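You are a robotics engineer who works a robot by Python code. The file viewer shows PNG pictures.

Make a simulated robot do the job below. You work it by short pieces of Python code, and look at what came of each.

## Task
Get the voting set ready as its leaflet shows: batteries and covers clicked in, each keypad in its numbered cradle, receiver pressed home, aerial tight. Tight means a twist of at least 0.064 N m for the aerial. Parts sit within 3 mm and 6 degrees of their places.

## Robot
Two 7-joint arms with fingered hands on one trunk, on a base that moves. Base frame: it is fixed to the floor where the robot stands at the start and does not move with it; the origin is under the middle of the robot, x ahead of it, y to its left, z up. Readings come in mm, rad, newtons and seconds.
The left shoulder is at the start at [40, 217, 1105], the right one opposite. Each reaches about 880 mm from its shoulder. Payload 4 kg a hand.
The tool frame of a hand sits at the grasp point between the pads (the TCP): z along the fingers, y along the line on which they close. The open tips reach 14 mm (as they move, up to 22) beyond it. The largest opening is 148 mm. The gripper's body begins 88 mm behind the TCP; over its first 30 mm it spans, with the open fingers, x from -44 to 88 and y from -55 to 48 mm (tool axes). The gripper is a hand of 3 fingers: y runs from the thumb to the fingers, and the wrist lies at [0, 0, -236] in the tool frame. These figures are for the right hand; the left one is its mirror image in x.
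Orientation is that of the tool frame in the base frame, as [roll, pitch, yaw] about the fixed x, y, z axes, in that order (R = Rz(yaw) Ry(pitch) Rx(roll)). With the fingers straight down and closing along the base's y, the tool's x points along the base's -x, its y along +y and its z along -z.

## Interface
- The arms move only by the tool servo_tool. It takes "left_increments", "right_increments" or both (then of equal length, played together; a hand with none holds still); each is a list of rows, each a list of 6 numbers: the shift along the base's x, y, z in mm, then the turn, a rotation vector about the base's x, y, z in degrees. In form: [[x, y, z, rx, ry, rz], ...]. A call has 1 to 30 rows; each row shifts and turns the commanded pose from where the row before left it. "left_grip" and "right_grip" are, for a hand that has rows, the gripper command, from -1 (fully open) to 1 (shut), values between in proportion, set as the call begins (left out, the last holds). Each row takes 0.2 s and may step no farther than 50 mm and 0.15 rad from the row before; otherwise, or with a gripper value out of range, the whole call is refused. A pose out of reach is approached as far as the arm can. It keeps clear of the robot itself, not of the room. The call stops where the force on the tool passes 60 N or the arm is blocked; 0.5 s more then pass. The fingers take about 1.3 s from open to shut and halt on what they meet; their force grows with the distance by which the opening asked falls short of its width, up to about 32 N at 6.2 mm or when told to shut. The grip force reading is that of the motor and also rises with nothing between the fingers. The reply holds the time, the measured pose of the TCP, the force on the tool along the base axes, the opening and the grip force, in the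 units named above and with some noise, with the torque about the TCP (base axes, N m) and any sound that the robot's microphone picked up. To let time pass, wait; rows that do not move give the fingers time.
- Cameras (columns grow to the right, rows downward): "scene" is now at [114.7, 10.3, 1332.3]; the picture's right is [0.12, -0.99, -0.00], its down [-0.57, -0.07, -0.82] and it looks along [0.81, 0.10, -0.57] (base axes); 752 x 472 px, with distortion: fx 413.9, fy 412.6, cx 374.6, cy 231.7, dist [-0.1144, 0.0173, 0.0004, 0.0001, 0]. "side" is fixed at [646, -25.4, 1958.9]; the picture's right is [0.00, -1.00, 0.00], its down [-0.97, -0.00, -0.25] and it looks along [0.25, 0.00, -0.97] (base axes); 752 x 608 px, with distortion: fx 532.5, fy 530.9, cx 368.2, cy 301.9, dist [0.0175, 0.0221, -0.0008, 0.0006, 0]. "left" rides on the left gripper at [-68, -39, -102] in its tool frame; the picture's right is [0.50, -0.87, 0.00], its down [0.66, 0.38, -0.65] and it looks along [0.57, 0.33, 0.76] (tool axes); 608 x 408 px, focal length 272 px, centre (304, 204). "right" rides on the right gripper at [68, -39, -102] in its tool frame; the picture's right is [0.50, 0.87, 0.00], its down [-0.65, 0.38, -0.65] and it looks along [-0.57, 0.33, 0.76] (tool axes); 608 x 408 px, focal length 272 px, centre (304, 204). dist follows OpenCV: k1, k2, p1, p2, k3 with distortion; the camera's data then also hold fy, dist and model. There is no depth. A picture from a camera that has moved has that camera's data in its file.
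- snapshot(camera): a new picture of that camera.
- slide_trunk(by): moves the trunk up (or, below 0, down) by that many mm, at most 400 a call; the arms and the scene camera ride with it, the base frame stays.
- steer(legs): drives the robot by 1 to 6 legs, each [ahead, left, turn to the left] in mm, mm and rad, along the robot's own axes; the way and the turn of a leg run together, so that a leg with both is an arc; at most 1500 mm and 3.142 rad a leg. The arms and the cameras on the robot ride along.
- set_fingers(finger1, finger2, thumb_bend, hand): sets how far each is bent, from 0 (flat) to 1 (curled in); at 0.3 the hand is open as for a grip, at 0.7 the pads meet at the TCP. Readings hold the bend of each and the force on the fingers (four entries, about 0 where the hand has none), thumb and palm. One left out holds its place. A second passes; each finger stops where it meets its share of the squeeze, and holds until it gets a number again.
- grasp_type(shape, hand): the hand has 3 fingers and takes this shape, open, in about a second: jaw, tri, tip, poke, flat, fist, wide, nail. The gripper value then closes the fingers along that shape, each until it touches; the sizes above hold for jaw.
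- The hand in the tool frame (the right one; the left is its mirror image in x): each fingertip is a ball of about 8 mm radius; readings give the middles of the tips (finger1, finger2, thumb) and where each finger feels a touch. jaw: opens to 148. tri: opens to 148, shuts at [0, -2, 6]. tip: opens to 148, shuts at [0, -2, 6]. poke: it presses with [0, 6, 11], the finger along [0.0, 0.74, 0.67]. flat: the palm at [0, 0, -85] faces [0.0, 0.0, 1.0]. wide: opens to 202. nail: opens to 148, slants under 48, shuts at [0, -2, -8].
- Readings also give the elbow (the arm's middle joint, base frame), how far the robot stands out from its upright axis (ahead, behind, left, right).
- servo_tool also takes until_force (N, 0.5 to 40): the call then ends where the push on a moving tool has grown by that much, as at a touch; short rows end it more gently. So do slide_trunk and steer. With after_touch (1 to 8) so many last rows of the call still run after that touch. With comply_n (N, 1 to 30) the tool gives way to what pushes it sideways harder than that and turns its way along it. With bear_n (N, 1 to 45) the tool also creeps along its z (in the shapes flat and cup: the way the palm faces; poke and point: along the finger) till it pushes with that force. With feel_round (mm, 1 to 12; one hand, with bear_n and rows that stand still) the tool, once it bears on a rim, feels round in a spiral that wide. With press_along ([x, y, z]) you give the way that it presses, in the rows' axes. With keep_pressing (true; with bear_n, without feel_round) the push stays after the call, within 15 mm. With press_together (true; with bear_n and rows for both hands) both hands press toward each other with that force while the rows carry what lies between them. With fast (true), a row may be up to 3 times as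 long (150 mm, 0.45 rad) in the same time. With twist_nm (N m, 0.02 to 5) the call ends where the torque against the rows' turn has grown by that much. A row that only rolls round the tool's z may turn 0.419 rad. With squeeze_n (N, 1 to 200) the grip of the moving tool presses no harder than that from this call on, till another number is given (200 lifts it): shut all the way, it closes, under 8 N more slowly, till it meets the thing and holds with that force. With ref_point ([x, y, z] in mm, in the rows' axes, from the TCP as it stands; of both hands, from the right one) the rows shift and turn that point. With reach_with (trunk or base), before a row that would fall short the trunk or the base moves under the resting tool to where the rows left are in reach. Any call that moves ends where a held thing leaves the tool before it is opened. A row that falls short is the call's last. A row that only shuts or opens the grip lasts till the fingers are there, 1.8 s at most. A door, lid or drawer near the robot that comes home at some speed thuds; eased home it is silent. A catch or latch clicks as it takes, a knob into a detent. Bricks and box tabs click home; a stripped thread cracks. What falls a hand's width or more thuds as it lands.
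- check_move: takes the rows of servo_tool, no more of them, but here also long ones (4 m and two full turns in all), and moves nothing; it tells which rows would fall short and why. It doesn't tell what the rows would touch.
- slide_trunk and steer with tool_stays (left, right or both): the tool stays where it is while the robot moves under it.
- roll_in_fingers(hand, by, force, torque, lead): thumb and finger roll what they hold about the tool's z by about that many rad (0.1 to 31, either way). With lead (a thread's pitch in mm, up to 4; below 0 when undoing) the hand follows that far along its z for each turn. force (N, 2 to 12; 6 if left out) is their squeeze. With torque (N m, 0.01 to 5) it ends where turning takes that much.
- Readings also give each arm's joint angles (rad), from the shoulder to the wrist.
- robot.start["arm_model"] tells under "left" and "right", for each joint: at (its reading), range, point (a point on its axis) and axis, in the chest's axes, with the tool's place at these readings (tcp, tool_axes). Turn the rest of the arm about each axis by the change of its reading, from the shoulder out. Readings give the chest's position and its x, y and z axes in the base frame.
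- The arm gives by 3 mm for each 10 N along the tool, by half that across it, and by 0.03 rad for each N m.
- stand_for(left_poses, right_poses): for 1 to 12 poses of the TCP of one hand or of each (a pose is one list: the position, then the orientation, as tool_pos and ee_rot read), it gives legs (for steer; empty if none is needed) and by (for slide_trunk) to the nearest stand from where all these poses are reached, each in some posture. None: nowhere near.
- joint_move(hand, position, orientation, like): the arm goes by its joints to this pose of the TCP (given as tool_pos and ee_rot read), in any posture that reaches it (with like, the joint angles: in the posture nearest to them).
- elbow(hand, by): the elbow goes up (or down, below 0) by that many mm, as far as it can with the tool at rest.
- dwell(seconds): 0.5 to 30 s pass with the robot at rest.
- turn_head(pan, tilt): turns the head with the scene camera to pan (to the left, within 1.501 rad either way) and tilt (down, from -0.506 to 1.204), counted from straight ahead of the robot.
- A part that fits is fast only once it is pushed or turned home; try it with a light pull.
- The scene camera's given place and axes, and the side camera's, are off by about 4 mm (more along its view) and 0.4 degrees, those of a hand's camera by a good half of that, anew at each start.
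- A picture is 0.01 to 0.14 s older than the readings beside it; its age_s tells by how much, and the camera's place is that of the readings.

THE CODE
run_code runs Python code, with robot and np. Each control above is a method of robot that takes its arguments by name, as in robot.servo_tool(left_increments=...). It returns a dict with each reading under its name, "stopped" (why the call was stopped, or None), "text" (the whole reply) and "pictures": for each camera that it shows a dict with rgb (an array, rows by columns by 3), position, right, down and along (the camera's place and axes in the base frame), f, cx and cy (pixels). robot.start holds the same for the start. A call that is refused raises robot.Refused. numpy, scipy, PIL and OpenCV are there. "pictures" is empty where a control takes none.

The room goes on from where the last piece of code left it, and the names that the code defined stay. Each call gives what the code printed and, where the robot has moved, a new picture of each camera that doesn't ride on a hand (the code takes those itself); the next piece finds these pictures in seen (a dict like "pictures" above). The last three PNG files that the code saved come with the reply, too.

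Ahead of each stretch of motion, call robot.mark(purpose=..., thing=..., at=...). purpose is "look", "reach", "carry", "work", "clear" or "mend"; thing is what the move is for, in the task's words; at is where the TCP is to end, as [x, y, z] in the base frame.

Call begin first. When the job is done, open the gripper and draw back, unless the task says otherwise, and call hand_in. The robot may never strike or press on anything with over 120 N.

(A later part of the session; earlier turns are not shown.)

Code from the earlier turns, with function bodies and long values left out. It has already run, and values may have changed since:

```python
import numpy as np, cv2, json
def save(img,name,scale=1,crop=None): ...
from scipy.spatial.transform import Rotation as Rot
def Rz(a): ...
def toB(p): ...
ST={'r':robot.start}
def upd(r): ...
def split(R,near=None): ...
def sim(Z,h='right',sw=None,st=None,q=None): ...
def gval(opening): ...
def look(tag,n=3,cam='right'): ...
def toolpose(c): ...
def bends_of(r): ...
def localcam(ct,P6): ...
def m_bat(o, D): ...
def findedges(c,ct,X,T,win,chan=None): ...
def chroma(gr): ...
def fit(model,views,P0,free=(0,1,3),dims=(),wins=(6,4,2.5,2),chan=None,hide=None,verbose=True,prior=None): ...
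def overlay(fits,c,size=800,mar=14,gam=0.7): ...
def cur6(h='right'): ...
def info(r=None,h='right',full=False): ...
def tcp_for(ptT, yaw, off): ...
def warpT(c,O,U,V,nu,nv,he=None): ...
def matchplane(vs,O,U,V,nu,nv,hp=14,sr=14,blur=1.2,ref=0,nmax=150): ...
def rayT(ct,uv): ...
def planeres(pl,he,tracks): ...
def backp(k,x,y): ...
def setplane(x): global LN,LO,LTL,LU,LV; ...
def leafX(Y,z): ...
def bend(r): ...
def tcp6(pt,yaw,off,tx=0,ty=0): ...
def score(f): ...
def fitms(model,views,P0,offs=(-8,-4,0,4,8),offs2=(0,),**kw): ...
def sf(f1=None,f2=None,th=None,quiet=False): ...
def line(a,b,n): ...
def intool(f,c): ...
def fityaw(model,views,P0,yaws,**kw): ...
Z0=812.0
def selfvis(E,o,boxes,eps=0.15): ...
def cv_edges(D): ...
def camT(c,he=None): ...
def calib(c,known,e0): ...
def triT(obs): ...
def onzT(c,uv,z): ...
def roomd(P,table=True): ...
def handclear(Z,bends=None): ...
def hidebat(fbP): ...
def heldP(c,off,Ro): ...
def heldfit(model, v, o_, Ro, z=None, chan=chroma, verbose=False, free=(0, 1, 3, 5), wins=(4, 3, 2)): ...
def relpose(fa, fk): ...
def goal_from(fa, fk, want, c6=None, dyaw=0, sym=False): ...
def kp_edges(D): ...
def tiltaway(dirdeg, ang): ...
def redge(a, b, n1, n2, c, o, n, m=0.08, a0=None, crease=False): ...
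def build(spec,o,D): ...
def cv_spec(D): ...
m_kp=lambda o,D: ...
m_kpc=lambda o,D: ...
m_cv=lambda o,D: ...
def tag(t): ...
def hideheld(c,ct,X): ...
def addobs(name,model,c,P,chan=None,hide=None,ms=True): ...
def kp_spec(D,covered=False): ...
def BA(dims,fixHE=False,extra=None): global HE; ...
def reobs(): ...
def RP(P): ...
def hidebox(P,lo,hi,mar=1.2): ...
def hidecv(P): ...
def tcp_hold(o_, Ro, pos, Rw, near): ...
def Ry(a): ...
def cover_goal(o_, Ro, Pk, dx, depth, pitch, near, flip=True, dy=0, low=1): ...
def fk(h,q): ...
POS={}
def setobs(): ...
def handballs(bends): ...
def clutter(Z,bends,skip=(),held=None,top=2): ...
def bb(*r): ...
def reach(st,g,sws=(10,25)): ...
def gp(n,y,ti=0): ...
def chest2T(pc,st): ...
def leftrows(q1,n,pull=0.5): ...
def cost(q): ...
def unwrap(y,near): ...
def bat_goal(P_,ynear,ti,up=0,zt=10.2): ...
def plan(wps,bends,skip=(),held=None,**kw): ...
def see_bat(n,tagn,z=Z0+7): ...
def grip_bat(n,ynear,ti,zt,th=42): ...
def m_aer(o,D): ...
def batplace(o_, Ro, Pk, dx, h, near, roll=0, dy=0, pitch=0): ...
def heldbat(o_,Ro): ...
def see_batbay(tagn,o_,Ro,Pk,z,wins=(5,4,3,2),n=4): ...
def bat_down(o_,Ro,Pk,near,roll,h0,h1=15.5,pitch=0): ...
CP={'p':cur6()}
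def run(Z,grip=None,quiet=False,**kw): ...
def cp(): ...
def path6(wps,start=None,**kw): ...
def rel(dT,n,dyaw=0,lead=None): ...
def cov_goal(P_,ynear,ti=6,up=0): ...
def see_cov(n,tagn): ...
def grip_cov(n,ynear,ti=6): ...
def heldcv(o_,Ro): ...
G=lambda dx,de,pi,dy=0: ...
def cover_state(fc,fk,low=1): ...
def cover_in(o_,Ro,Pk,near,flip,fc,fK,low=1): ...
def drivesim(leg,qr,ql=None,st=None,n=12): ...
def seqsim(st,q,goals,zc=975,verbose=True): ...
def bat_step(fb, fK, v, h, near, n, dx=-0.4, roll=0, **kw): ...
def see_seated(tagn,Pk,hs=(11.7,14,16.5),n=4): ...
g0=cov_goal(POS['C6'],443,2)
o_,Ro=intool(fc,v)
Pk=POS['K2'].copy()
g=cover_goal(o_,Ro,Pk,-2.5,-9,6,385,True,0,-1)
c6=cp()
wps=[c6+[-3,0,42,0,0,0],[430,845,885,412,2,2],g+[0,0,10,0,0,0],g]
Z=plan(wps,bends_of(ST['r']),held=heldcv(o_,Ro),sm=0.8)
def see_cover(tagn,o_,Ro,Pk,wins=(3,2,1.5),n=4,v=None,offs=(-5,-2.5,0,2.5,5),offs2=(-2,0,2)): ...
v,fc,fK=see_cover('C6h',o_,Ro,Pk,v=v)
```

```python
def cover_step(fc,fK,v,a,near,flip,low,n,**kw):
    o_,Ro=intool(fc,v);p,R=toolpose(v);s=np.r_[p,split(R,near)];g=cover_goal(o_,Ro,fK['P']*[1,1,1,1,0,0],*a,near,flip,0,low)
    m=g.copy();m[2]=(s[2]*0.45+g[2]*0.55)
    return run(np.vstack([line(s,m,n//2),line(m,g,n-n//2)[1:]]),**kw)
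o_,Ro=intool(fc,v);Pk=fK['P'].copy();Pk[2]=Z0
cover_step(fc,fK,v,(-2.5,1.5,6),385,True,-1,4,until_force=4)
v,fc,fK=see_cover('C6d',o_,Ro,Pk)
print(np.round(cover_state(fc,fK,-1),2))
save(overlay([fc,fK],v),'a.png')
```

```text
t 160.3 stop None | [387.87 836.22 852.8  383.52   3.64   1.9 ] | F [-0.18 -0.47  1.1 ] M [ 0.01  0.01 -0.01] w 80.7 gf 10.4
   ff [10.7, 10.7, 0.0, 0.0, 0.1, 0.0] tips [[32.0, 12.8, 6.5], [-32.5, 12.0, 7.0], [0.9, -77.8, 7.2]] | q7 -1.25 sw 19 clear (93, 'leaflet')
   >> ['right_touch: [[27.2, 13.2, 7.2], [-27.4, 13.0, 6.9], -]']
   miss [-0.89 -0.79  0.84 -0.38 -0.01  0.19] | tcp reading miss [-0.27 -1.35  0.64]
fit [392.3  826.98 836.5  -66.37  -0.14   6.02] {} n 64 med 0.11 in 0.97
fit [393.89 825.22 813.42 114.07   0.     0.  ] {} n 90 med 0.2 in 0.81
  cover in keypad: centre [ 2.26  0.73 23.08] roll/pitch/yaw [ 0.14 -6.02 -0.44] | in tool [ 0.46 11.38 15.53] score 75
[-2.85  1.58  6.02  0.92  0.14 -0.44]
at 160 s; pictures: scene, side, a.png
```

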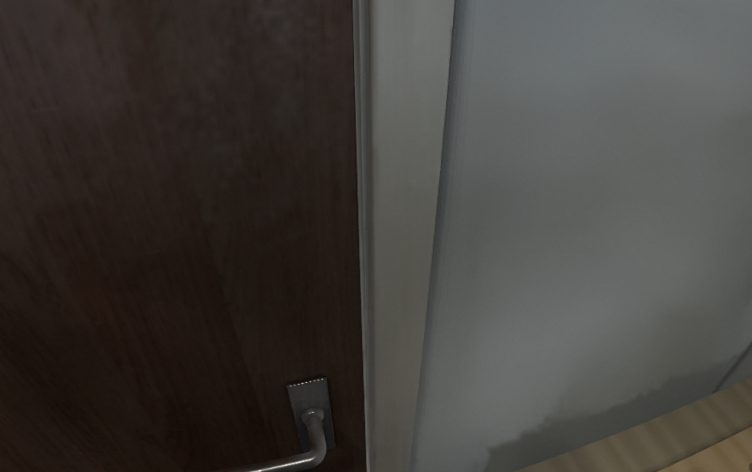

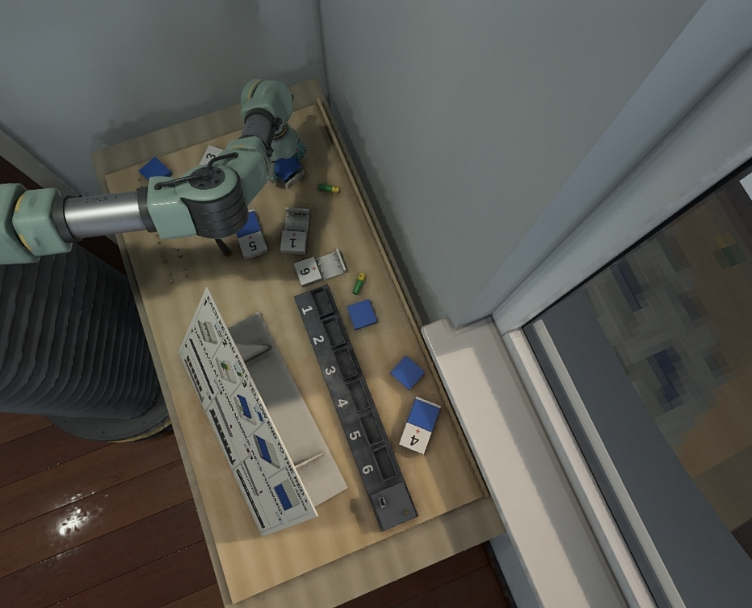

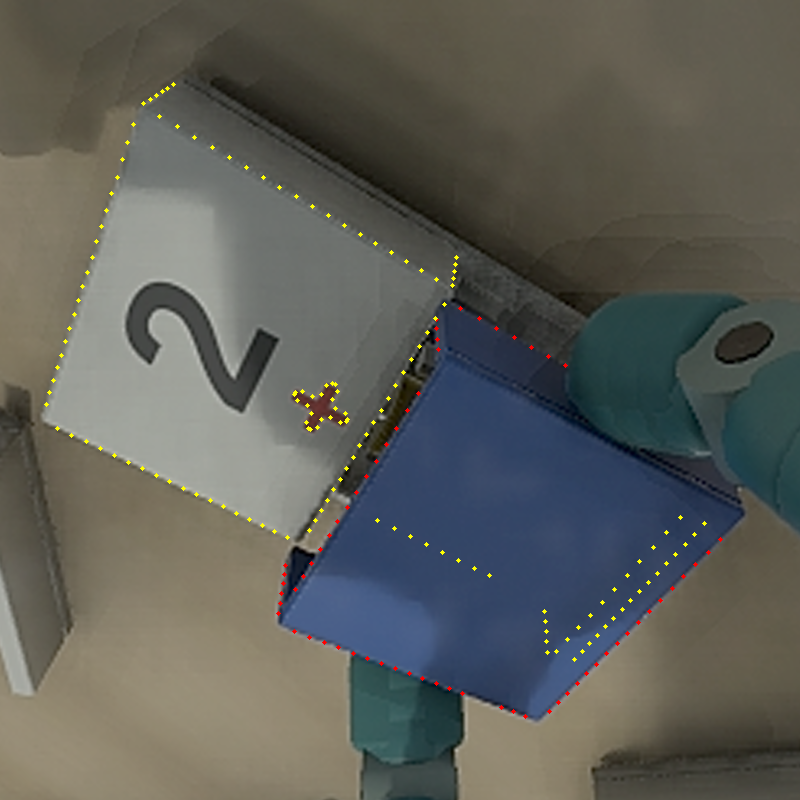

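```python
o_,Ro=intool(fc,v);Pk=fK['P'].copy();Pk[2]=Z0
cover_in(o_,Ro,Pk,385,True,fc,fK,-1)
v,fc,fK=see_cover('C6i',o_,Ro,Pk,offs=(-3,0,3),offs2=(0,))
save(overlay([fc,fK],v),'a.png')
```

```text
state [-2.85  1.58  6.02  0.92  0.14 -0.44]
t 162.2 stop None | [390.5  833.45 843.59 383.63  -2.01  -0.86] | F [-0.58 -0.1   0.  ] M [-0.01 -0.01 -0.01] w 80.7 gf 10.4
   ff [10.9, 10.7, 0.1, 0.0, 0.1, 0.0] tips [[32.0, 12.8, 6.5], [-32.5, 12.0, 7.0], [0.9, -77.8, 7.2]] | q7 -1.19 sw 21 clear (95, 'table')
   >> ['right_touch: [[26.6, 12.5, 7.0], [-27.2, 13.8, 6.9], -]']
   miss [ 1.06 -0.78  2.44 -0.31 -0.2  -0.21] | tcp reading miss [ 2.5  -1.31  1.26]
fit [395.55 822.46 828.26 -66.46  -0.09  -0.23] {} n 64 med 0.07 in 0.95
fit [394.37 822.15 813.4  113.73   0.     0.  ] {} n 88 med 0.22 in 0.74
  cover in keypad: centre [-0.19 -1.21 14.86] roll/pitch/yaw [ 0.09  0.23 -0.19] | in tool [ 0.23 11.49 15.78] score 63
at 162 s; pictures: scene, side, a.png
```

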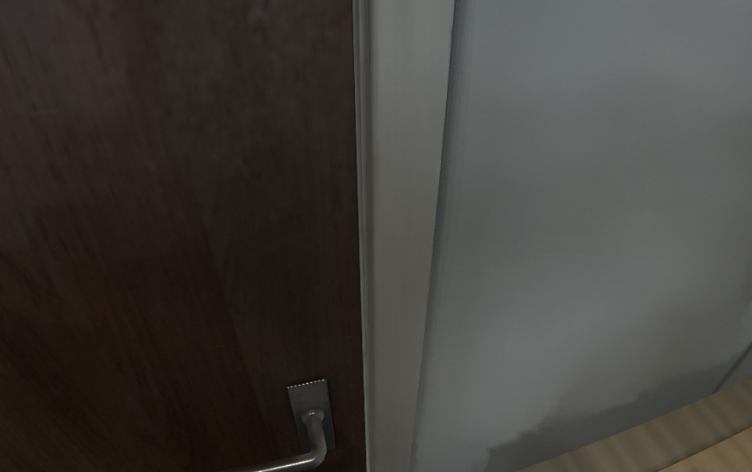

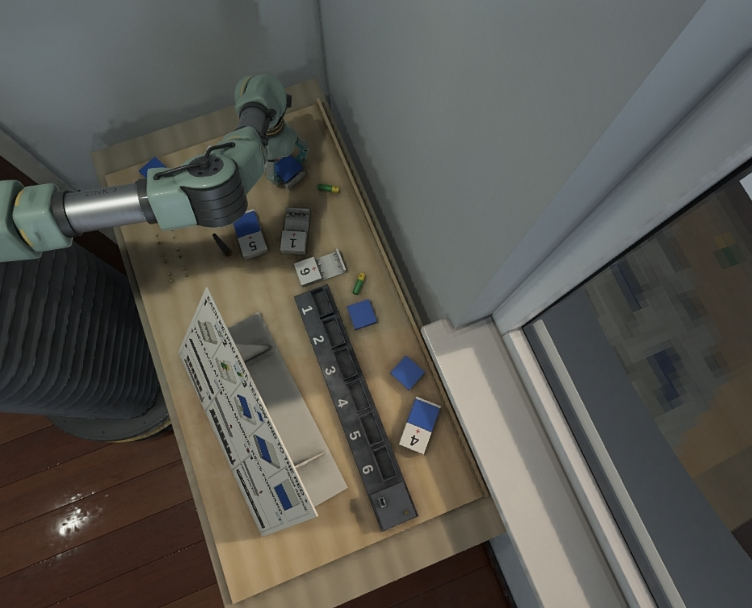

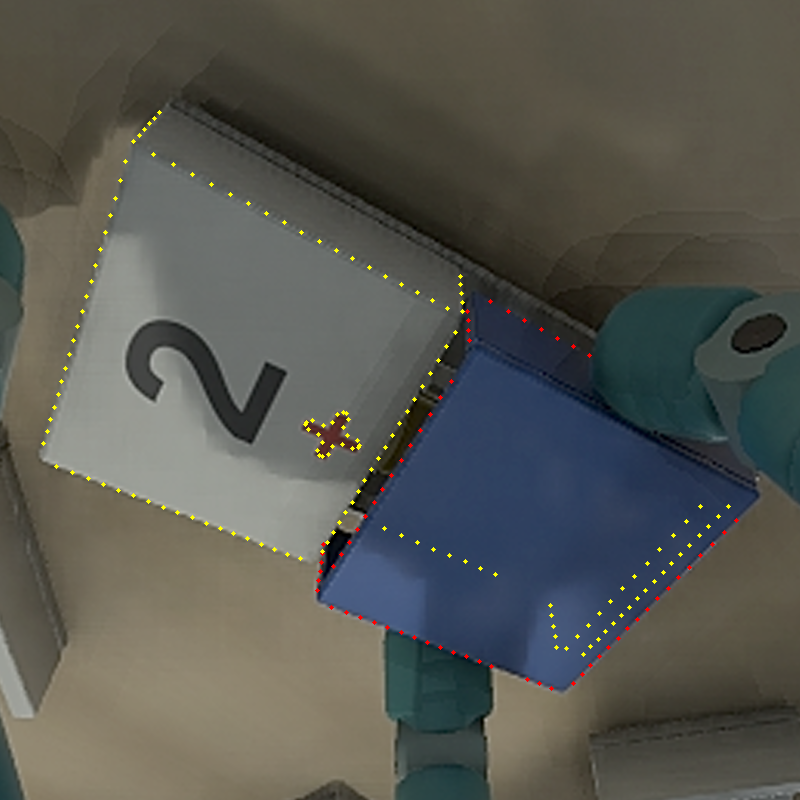

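```python
def cover_press(fc,fK,v,name,near,k=0.75,depth=None):
    Rk=Rz(np.radians(fK['P'][3]));d=Rk.T@(fc['P'][:3]-fK['P'][:3]);CP['p']=cur6()
    dep=(d[2]-4.8+7.3) if depth is None else depth;lead=Rk@[0,-k*d[1],-1.5]
    robot.mark(purpose='work',thing='cover of keypad '+name,at=toB(cp()[:3]-[0,0,d[2]-4.8]).tolist())
    Z=rel([0,0,-dep],int(round(dep/1.6)),lead=lead);return run(Z,until_force=18)
o_,Ro=intool(fc,v);Pk=fK['P'].copy();Pk[2]=Z0
cover_press(fc,fK,v,'2',385)
v,fc,fK=see_cover('C6p',o_,Ro,Pk,offs=(-2,0,2),offs2=(0,))
save(overlay([fc,fK],v),'a.png')
```

```text
t 165.1 stop None | [389.44 833.41 831.38 383.49  -2.14  -0.94] | F [ 0.51 -1.71 12.4 ] M [-0.18 -0.02  0.  ] w 81.2 gf 12.7
   ff [11.8, 12.4, 0.1, 0.1, 0.1, 0.1] tips [[32.0, 12.8, 6.5], [-31.4, 12.8, 6.1], [0.9, -77.8, 7.2]] | q7 -1.17 sw 22 clear (82, 'table')
   >> ['right_touch: [[27.1, 12.5, 5.8], [-26.7, 13.1, 6.1], -]', 'heard: snap']
   miss [-0.23  0.33  5.15 -0.14 -0.14 -0.08] | tcp reading miss [0.62 1.12 3.07]
fit [394.69 822.38 818.14 -67.01  -0.72   0.41] {} n 61 med 0.11 in 0.89
fit [394.74 821.88 813.15 113.44   0.     0.  ] {} n 105 med 0.23 in 0.78
  cover in keypad: centre [ 0.48 -0.15  5.  ] roll/pitch/yaw [ 0.72 -0.41 -0.46] | in tool [ 0.42 11.66 13.72] score 83
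at 165 s; pictures: scene, side, a.png
```

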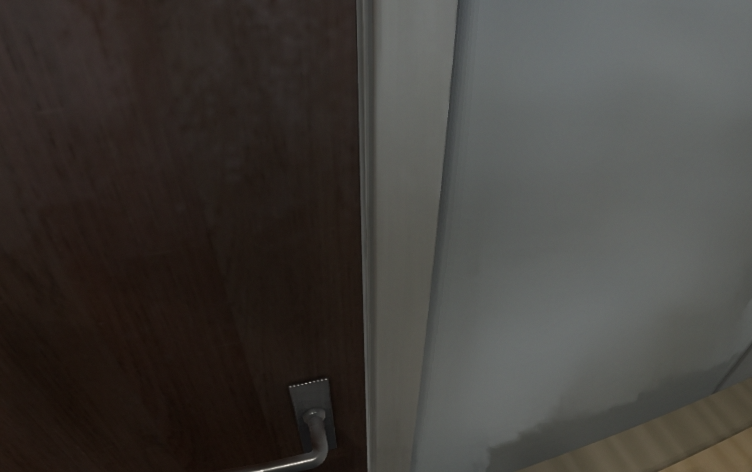

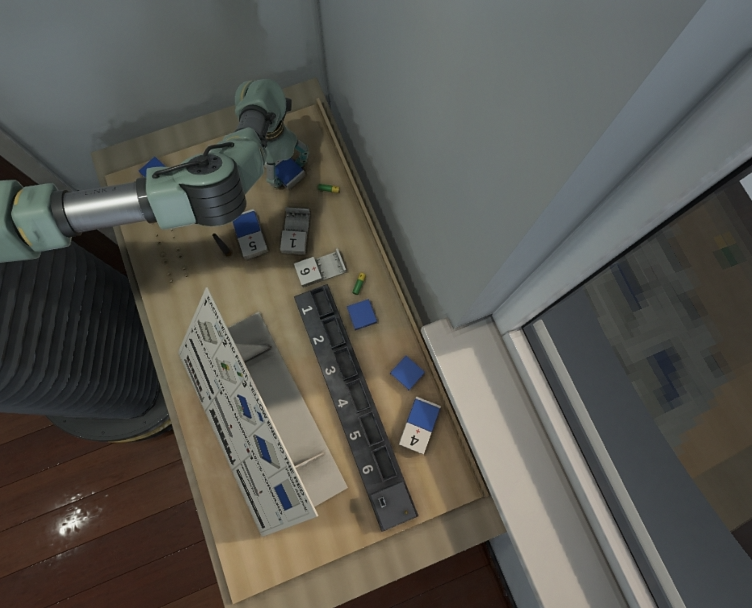

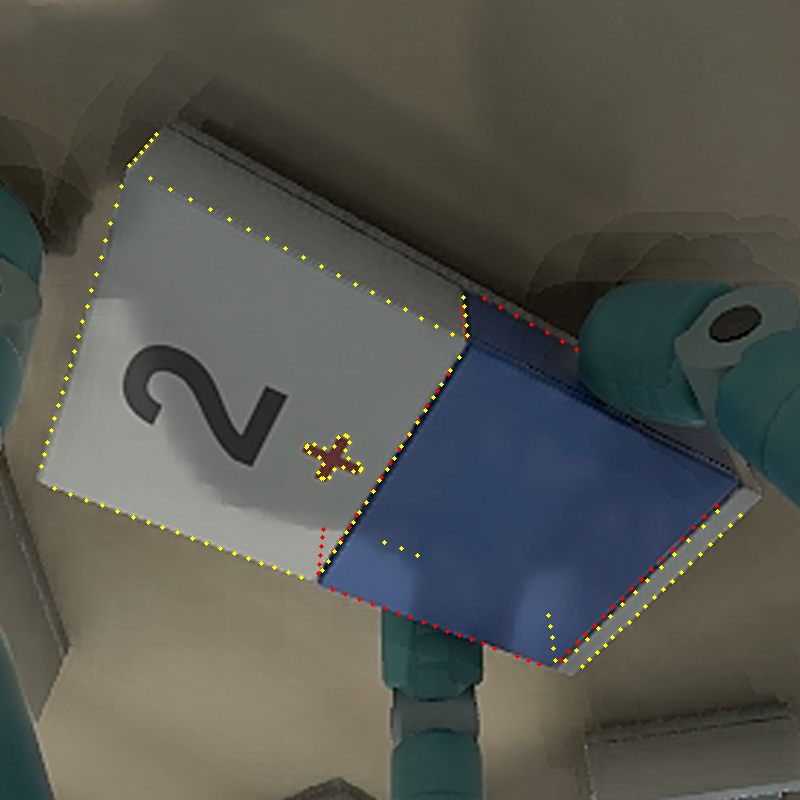

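```python
def cover_pull(name,fc,fK,v,up=5.5):
    o_,Ro=intool(fc,v);zc=cur6()[2];c6=cp();g=c6.copy();g[2]=zc+up+0.5
    robot.mark(purpose='work',thing='cover of keypad '+name+' (light pull)',at=toB(g[:3]).tolist())
    run(line(c6,g,3),quiet=True)
    v=look('K'+name+'u',4);fc=fit(m_cv,[v],heldP(v,o_+[0,0,1],Ro),free=(0,1,2,3,4,5),chan=chroma,wins=(4,3,2),verbose=False)
    P_=fc['P'].copy();R_=RP(P_)
    if abs((P_[3]-fK['P'][3]+180)%360-180)>90:e=Rot.from_matrix(R_@Rz(np.pi)).as_euler('xyz',degrees=True);P_[3:]=e[2],e[0],e[1]
    P_[:3]-=R_@[0,0,4.8];fk_=fit(m_kpc,[v],P_,free=(0,1,2,3,4,5),wins=(3,2,1.5))
    d=RP(fk_['P']).T@(fc['P'][:3]-fk_['P'][:3]);rise=fk_['P'][2]-fK['P'][2];print('  cover in keypad',d,'keypad rose',round(rise,1),'tcp rose',round(cur6()[2]-zc,1))
    save(overlay([fc,fk_],v),'a.png');return d,rise,fk_
def cover_release(name,rise,fk_):
    robot.mark(purpose='clear',thing='keypad '+name,at=toB(cur6()[:3]+[0,0,40]).tolist())
    run(rel([0,0,-max(1.0,rise+0.3)],2),quiet=True);sf(43,43,quiet=True)
    v=look('K'+name+'done',4);P_=fk_['P'].copy();P_[2]=Z0;P_[4:]=0
    f=fitms(m_kpc,[v],P_,offs=(-3,0,3),free=(0,1,2,3),wins=(3,2,1.5));POS['K'+name]=f['P'].copy();POS['K'+name][2]=Z0;setobs();info()
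d,rise,fk_=cover_pull('2',fc,fK,v)
if abs(d[2]-4.8)<1 and rise>1:cover_release('2',rise,fk_)
c6=cp();g=bat_goal(POS['B5'],418,1,26,9.8);print(g)
wps=[[430,790,878,402,0,0],g+[0,0,8,0,0,0],g];Z1=np.array([c6,c6+[0,0,6,0,0,0],c6+[0,0,20,0,0,0],c6+[1,-1,33,1,0,0]])
Z=path6(wps,start=Z1[-1],sm=0.7);sim(np.vstack([Z1,Z[1:]]));print(clutter(Z,bb(43,43,78),(),None,3),clutter([bat_goal(POS['B5'],418,1,0,9.8)],bb(30,30,42),('B5',),None,3))
```

```text
fit [393.42 821.32 814.14 113.33  -0.41   1.19] {} n 124 med 0.18 in 0.85
  cover in keypad [ 0.34 -0.86  5.76] keypad rose 1.0 tcp rose 2.6
[464.01 756.75 854.94 419.06   0.51   0.86]
  sim sw=None: rows 10 maxerr 0.0 minclear 56 backwall @row 9; end q [ 1.35  1.46 -1.84  1.06 -1.7   1.34 -2.26] sw 25 q7 range -2.26..-1.18
[('K2', 6.8, 7, 53), ('lip', 11.8, 7, 16), ('B5', 28.2, 7, 35)] [('lip', 7.7, 0, 9), ('K2', 13.3, 0, 47), ('K1', 44.5, 0, 31)]
at 166 s; pictures: scene, side, a.png
```

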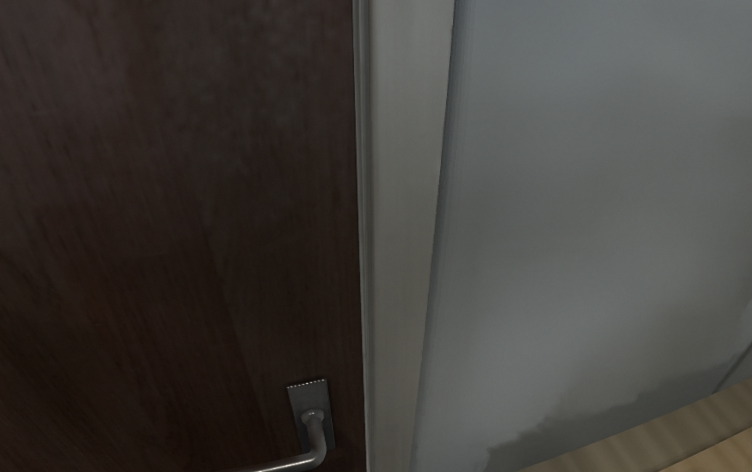

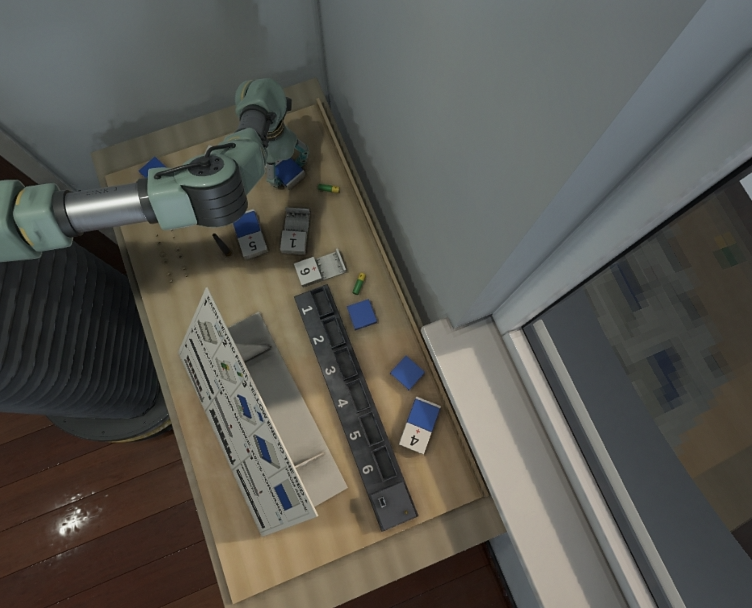

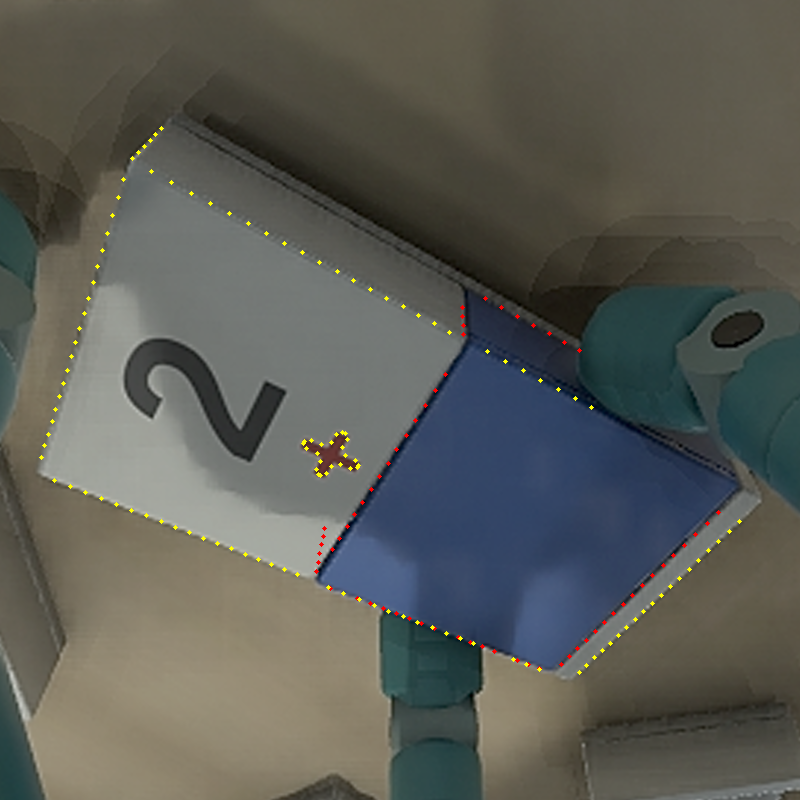

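```python
o_,Ro=intool(fc,v)
run(rel([0,0,4.5],2),quiet=True)
v=look('K2u2',4);fc2=fit(m_cv,[v],heldP(v,o_+[0,0,1],Ro),free=(0,1,2,3,4,5),chan=chroma,wins=(4,3,2))
P_=fk_['P'].copy();P_[2]+=3;P_[5]+=1.5
fk_=fitms(m_kpc,[v],P_,offs=(-2,0,2),free=(0,1,2,3,4,5),wins=(4,3,2,1.5));d=RP(fk_['P']).T@(fc2['P'][:3]-fk_['P'][:3]);rise=fk_['P'][2]-fK['P'][2];print(d,rise,cur6())
save(overlay([fc2,fk_],v),'a.png')
```

```text
fit [395.19 820.24 826.94 -66.32   0.82  -4.85] {} n 63 med 0.15 in 0.87
fit [390.76 817.74 816.15 111.63   2.1    2.46] {} n 115 med 0.28 in 0.71
[ 0.23 -4.64 10.98] 3.0047027896251848 [388.91 831.84 841.07 383.58  -2.02  -0.9 ]
at 167 s; pictures: scene, side, a.png
```

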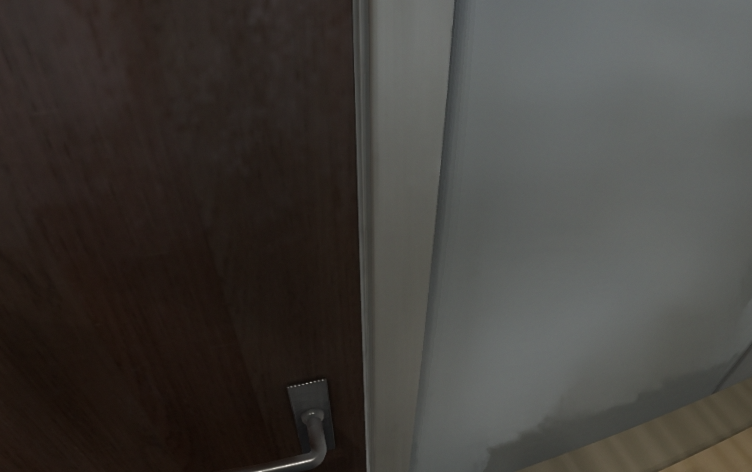

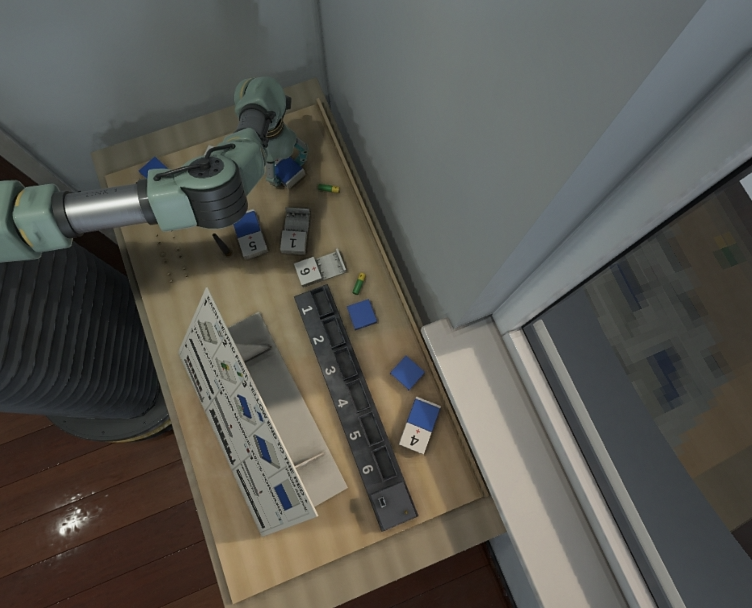

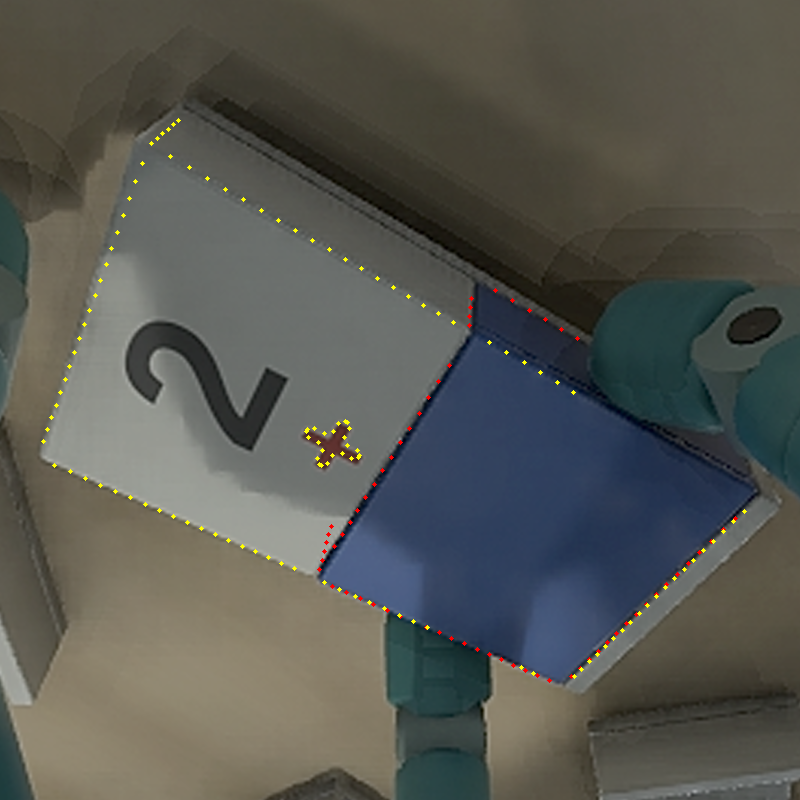

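```python
P_=fK['P'].copy();fk_['P']=P_
cover_release('2',7.6,fk_)
c6=cp();g=bat_goal(POS['B5'],418,1,26,9.8)
Z1=np.array([c6,c6+[0,0,6,0,0,0],c6+[0,0,20,0,0,0],c6+[1,-1,33,1,0,0]]);run(Z1,quiet=True)
robot.mark(purpose='reach',thing='battery for keypad 1',at=toB(bat_goal(POS['B5'],418,1,0,9.8)[:3]).tolist())
Z=path6([[430,790,880,402,0,0],g+[0,0,10,0,0,0],g],sm=0.7)
run(Z,grip=gval(44),squeeze_n=14)
v,f=see_bat('B5','B5a')
save(overlay(f,v,600),'a.png');save(v['rgb'],'b.png',1.5)
```

```text
fit [391.62 823.1  812.84 113.09   0.     0.  ] {} n 101 med 0.18 in 0.86
t 168.9 stop None | [387.84 832.33 832.42 383.62  -1.98  -0.78] | F [ 0.3  -0.33  0.4 ] M [ 0.01 -0.02 -0.02] w 98.3 gf 0.1
   ff [0.0, 0.0, 0.0, 0.0, 0.0, 0.0] tips [[37.5, 21.1, 5.8], [-37.1, 22.0, 5.3], [0.0, -85.9, 5.1]] | q7 -1.17 sw 22 clear (84, 'table')
   >> ['right_mean force: [0.03, 0.32, 0.06]']
t 172.1 stop None | [464.25 756.49 853.1  419.23   0.4    1.11] | F [ 0.35  0.08 -0.4 ] M [0.   0.01 0.02] w 41.4 gf 0.0
   ff [0.0, 0.0, 0.0, 0.0, 0.0, 0.1] tips [[22.1, 13.1, 5.6], [-22.7, 12.7, 4.8], [-0.2, -30.6, 5.9]] | q7 -2.27 sw 24 clear (55, 'backwall')
   miss [ 0.24 -0.26 -1.84  0.17 -0.12  0.25] | tcp reading miss [ 0.75 -1.43 -1.34]
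fit [469.42 750.97 819.   328.39   0.     0.  ] {} n 58 med 0.27 in 0.88
   free z [469.51 751.39 819.76 328.44] in tool [-1.96  7.95 33.95]
at 172 s; pictures: scene, side, a.png, b.png
```

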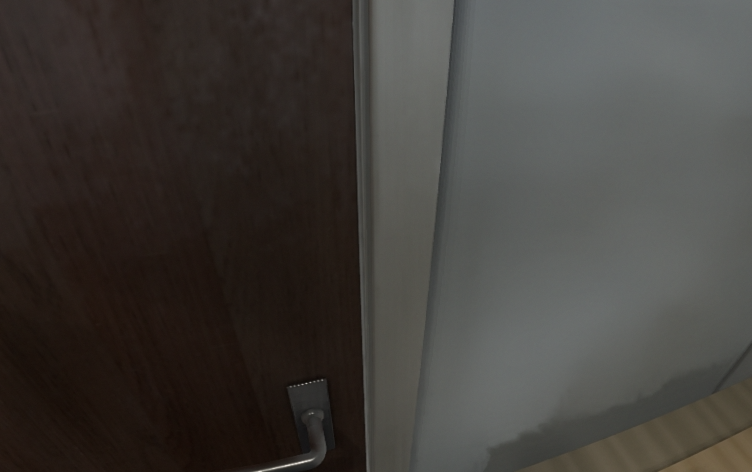

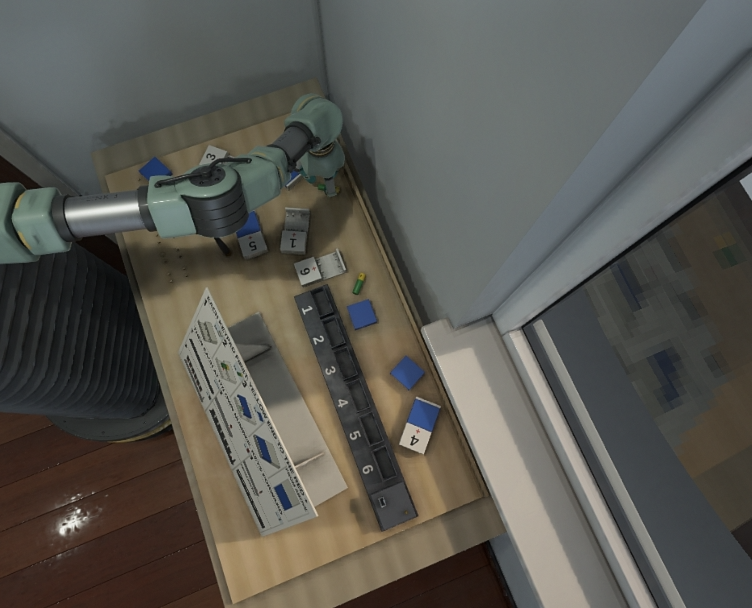

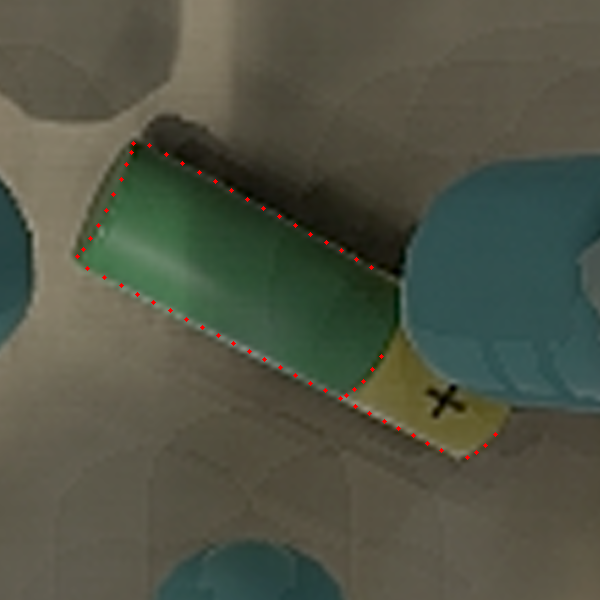

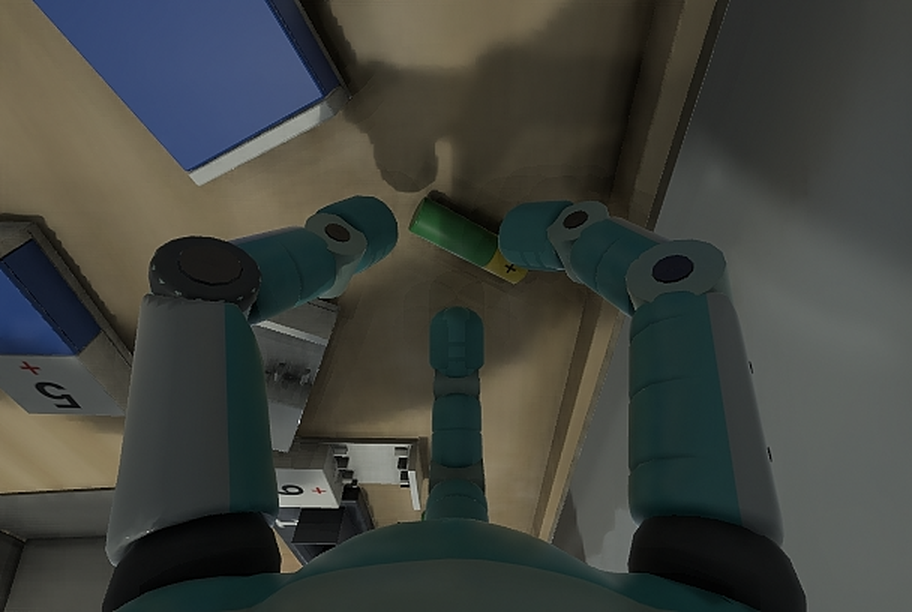

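```python
v,fb=grip_bat('B5',418,1,9.8,th=47)
save(overlay(fb,v,600),'a.png')
o_,Ro=intool(fb,v);Pk=POS['K1'].copy();g=batplace(o_,Ro,Pk,-0.4,37,335);print(g)
c6=cp();wps=[c6+[-2,0,40,0,0,0],[420,725,880,375,0,0],g+[0,0,14,0,0,0],g]
Z=plan(wps,bb(14,14,47),skip=('B5',),held=heldbat(o_,Ro),sm=0.8)
```

```text
t 173.3 stop None | [464.43 756.95 828.95 418.74   0.51   1.05] | F [-0.41  0.59  0.1 ] M [0.   0.   0.01] w 42.4 gf 0.1
   ff [0.0, 0.0, 0.0, 0.1, 0.0, 0.0] tips [[26.3, 16.0, 6.7], [-25.7, 16.2, 6.0], [-0.2, -30.6, 5.9]] | q7 -2.25 sw 28 clear (57, 'backwall')
   miss [ 1.67  1.88  0.01  0.35 -0.01  0.2 ] | tcp reading miss [1.62 1.15 0.06]
fit [471.23 751.41 819.   328.73   0.     0.  ] {} n 78 med 0.24 in 0.90
   free z [471.24 751.62 819.28 328.67] in tool [-1.19  8.89  9.77]
t 174.3 stop None | [464.55 756.89 829.1  418.75   0.55   1.02] | F [ 0.5   0.45 -0.4 ] M [-0.01  0.03 -0.04] w 39.6 gf 4.9
   ff [4.7, 4.6, 0.0, 0.0, 0.0, 0.0] tips [[12.0, 3.9, 0.9], [-11.9, 5.6, 0.9], [-0.5, -49.1, 6.1]] | q7 -2.25 sw 28 clear (57, 'backwall')
   >> ['right_mean force: [-0.25, 0.23, 0.1]', 'right_touch: [[7.5, 5.3, 9.2], [-7.1, 6.6, 9.4], -]']
fit [469.32 754.28 820.56 -31.5    0.05   2.1 ] {} n 45 med 0.16 in 0.93
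   held [0.25 5.61 8.43] [[-0.    1.   -0.  ]
 [ 1.    0.    0.02]
 [ 0.02 -0.   -1.  ]]
[374.53 702.66 857.33 334.78  -0.85   0.41]
  sim sw=None: rows 14 maxerr 0.0 minclear 57 backwall @row 0; end q [ 1.36  1.74 -1.86  1.61 -1.91  1.29 -0.46] sw 24 q7 range -2.25..-0.46
  clutter [('K1', 7.5, 13, 70), ('K2', 8.7, 0, 50), ('lip', 18.6, 0, 9)]
  check: every row is in reach
at 174 s; pictures: scene, side, a.png
```

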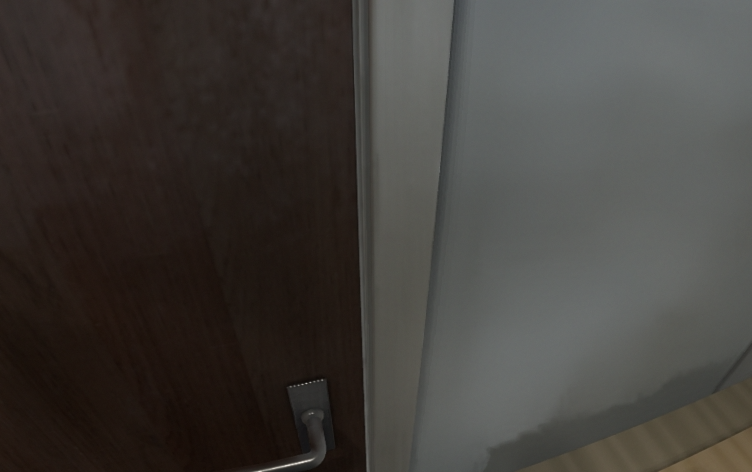

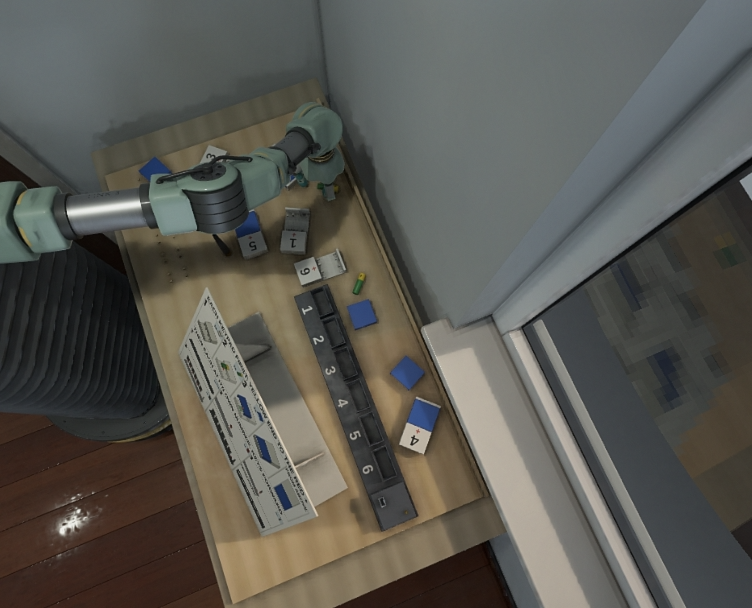

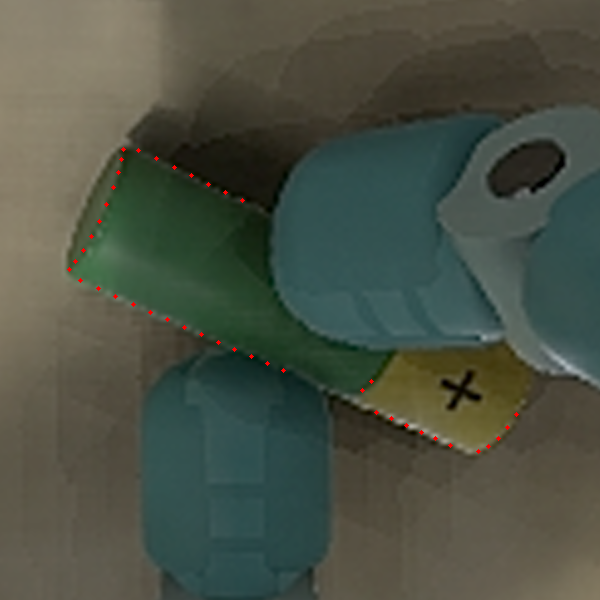

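```python
POS.pop('B5');setobs()
def see_batbay(tagn,o_,Ro,Pk,z,wins=(3,2,1.5),n=4,v=None):
    v=v or look(tagn,n);best=None
    for dy in(-4,-2,0,2):
        fb0=fit(m_bat,[v],heldP(v,o_+[0,dy,0],Ro),free=(0,1,2,3,5),chan=chroma,wins=(4,3,2),verbose=False)
        if best is None or score(fb0)>score(best):best=fb0
    o1,R1=intool(best,v);fb=heldfit(m_bat,v,o1,R1,z,wins=(2.5,2))
    fK=fitms(m_kp,[v],Pk,offs=(-5,-2.5,0,2.5,5),offs2=(-2,0,2),free=(0,1,2,3),hide=hidebox(fb['P'],[-24.5,-7,-7],[25.5,7,7],0.8),wins=wins)
    print('  battery in keypad',relpose(fb,fK),'| in tool',intool(fb,v)[0],intool(fb,v)[1][:,0],'free',o1);return v,fb,fK
g=batplace(o_,Ro,Pk,-0.4,35,335);wps=[c6+[-2,0,40,0,0,0],[420,725,880,375,0,0],g+[0,0,16,0,0,0],g]
robot.mark(purpose='carry',thing='battery for keypad 1',at=toB(batplace(o_,Ro,Pk,-0.4,16,335)[:3]).tolist())
run(path6(wps,sm=0.9))
v,fb,fK=see_batbay('B5h',o_,Ro,Pk,8.8)
save(overlay([fb,fK],v),'a.png')
```

```text
t 177.5 stop None | [374.14 702.19 853.84 334.89  -0.98   0.51] | F [-0.25 -1.19 -0.6 ] M [-0.    0.02  0.01] w 38.9 gf 4.9
   ff [5.4, 5.4, 0.0, 0.0, 0.0, 0.1] tips [[12.0, 3.9, 0.9], [-11.9, 4.3, 0.4], [-0.5, -49.1, 6.1]] | q7 -0.48 sw 22 clear (75, 'leaflet')
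   >> ['right_touch: [[7.4, 6.2, 9.5], [-6.9, 6.2, 8.9], -]']
   miss [-0.39 -0.47 -1.5   0.11 -0.12  0.11] | tcp reading miss [ 1.16 -0.49 -2.13]
fit [371.03 695.36 812.89 244.49   0.     0.  ] {} n 66 med 0.11 in 0.89
  battery in keypad [-2.06 -0.   32.25  0.36  0.06 -1.39] | in tool [0.1  5.27 8.8 ] [-0.    1.   -0.01] free [0.33 5.11 8.46]
at 177 s; pictures: scene, side, a.png
```

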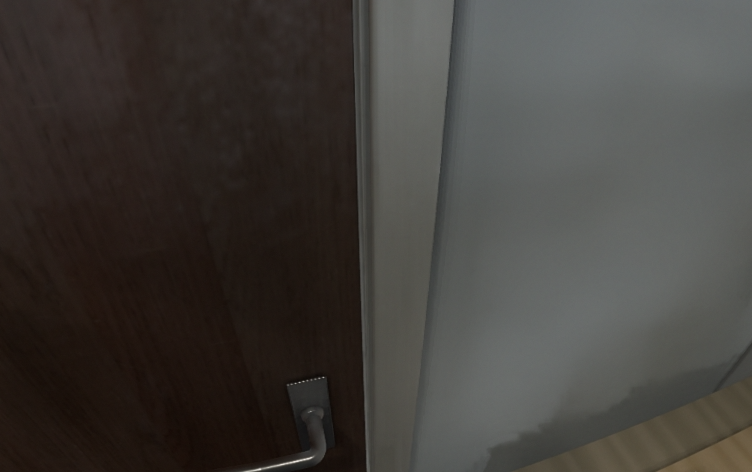

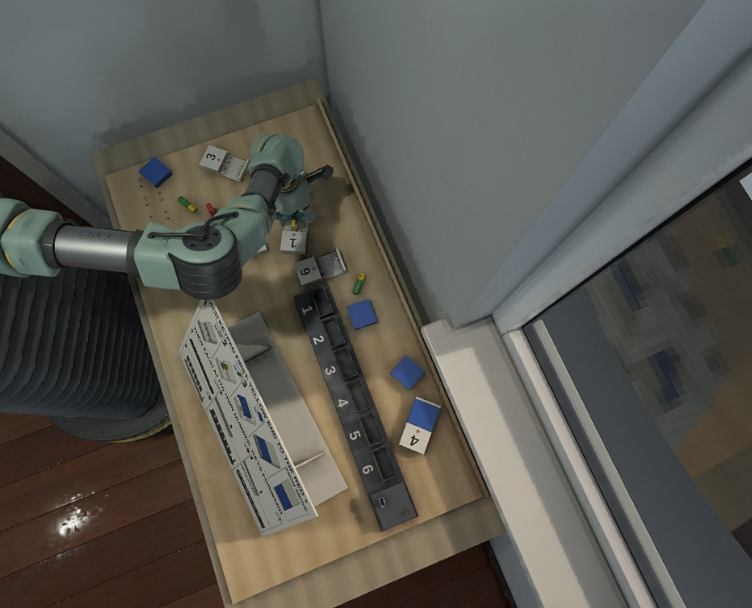

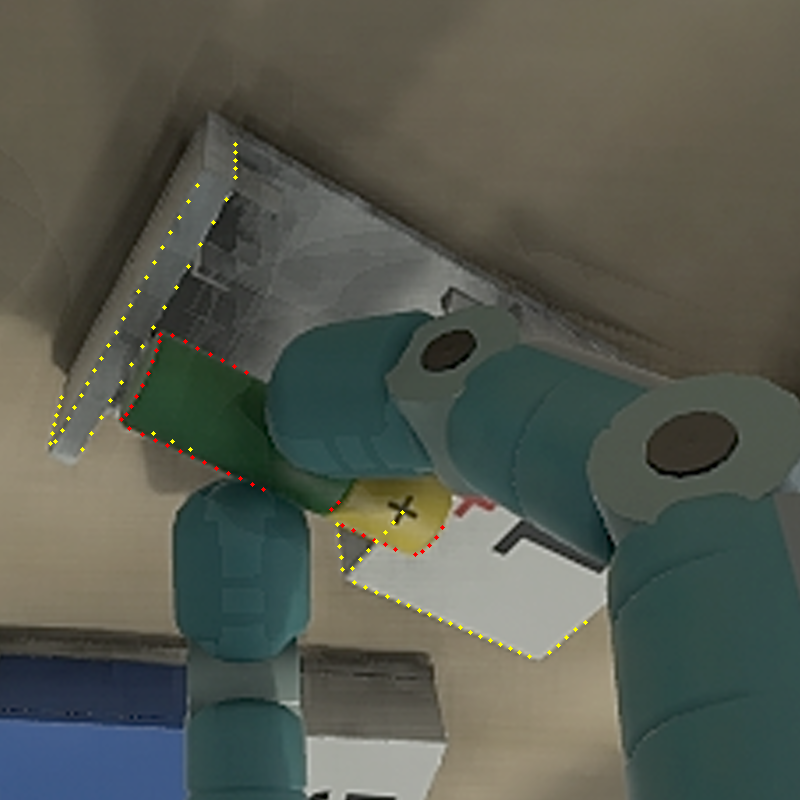

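```python
o_,Ro=intool(fb,v);Pk=fK['P'].copy();Pk[2]=Z0
bat_step(fb,fK,v,29.6,335,2,squeeze_n=28)
v,fb,fK=see_batbay('B5d',o_,Ro,Pk,8.8)
rp=relpose(fb,fK)
if abs(rp[0]+0.4)<0.7 and abs(rp[1])<1.2:
    o_,Ro=intool(fb,v);Pk=fK['P'].copy();Pk[2]=Z0
    bat_step(fb,fK,v,15.5,335,6,until_force=3)
    v,fb,fK=see_batbay('B5c',o_,Ro,Pk,8.8)
save(overlay([fb,fK],v),'a.png')
```

```text
t 178.2 stop None | [374.68 699.76 852.28 334.4    0.14  -0.23] | F [ 0.3   0.21 -0.2 ] M [ 0.   -0.05  0.03] w 38.9 gf 5.3
   ff [5.4, 5.4, 0.1, 0.1, 0.1, 0.0] tips [[12.0, 3.9, 0.9], [-11.9, 4.3, 0.4], [-0.5, -49.1, 6.1]] | q7 -0.45 sw 22 clear (73, 'leaflet')
   >> ['right_touch: [[6.8, 5.2, 8.8], [-6.3, 5.7, 9.5], -]']
   miss [ 1.33 -0.72  0.96 -0.14 -0.12 -0.1 ] | tcp reading miss [-0.04  0.58  0.38]
fit [372.69 694.   812.95 244.58   0.     0.  ] {} n 69 med 0.14 in 0.81
  battery in keypad [-0.84 -0.56 30.51 -0.27  0.26 -0.08] | in tool [0.1  5.26 8.8 ] [-0.    1.   -0.01] free [0.28 5.14 8.53]
t 179.7 stop None | [374.33 700.83 838.13 334.69   0.17  -0.18] | F [0.5  0.45 2.3 ] M [-0.04 -0.03  0.  ] w 38.9 gf 5.7
   ff [6.1, 5.6, 0.1, 0.0, 0.1, 0.1] tips [[12.0, 3.9, 0.9], [-11.9, 4.3, 0.4], [-0.5, -49.1, 6.1]] | q7 -0.44 sw 25 clear (71, 'leaflet')
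   >> ['right_touch: [[7.3, 6.1, 9.4], [-7.4, 6.5, 9.3], -]']
   miss [-0.66  1.71  0.85  0.02 -0.1  -0.05] | tcp reading miss [-0.23  1.8   1.32]
fit [371.51 695.43 812.64 244.52   0.     0.  ] {} n 98 med 0.09 in 0.96
  battery in keypad [-0.94  0.36 16.67 -0.31  0.21 -0.25] | in tool [0.11 5.18 8.8 ] [-0.01  1.   -0.01] free [-0.07  5.3   9.07]
at 180 s; pictures: scene, side, a.png
```

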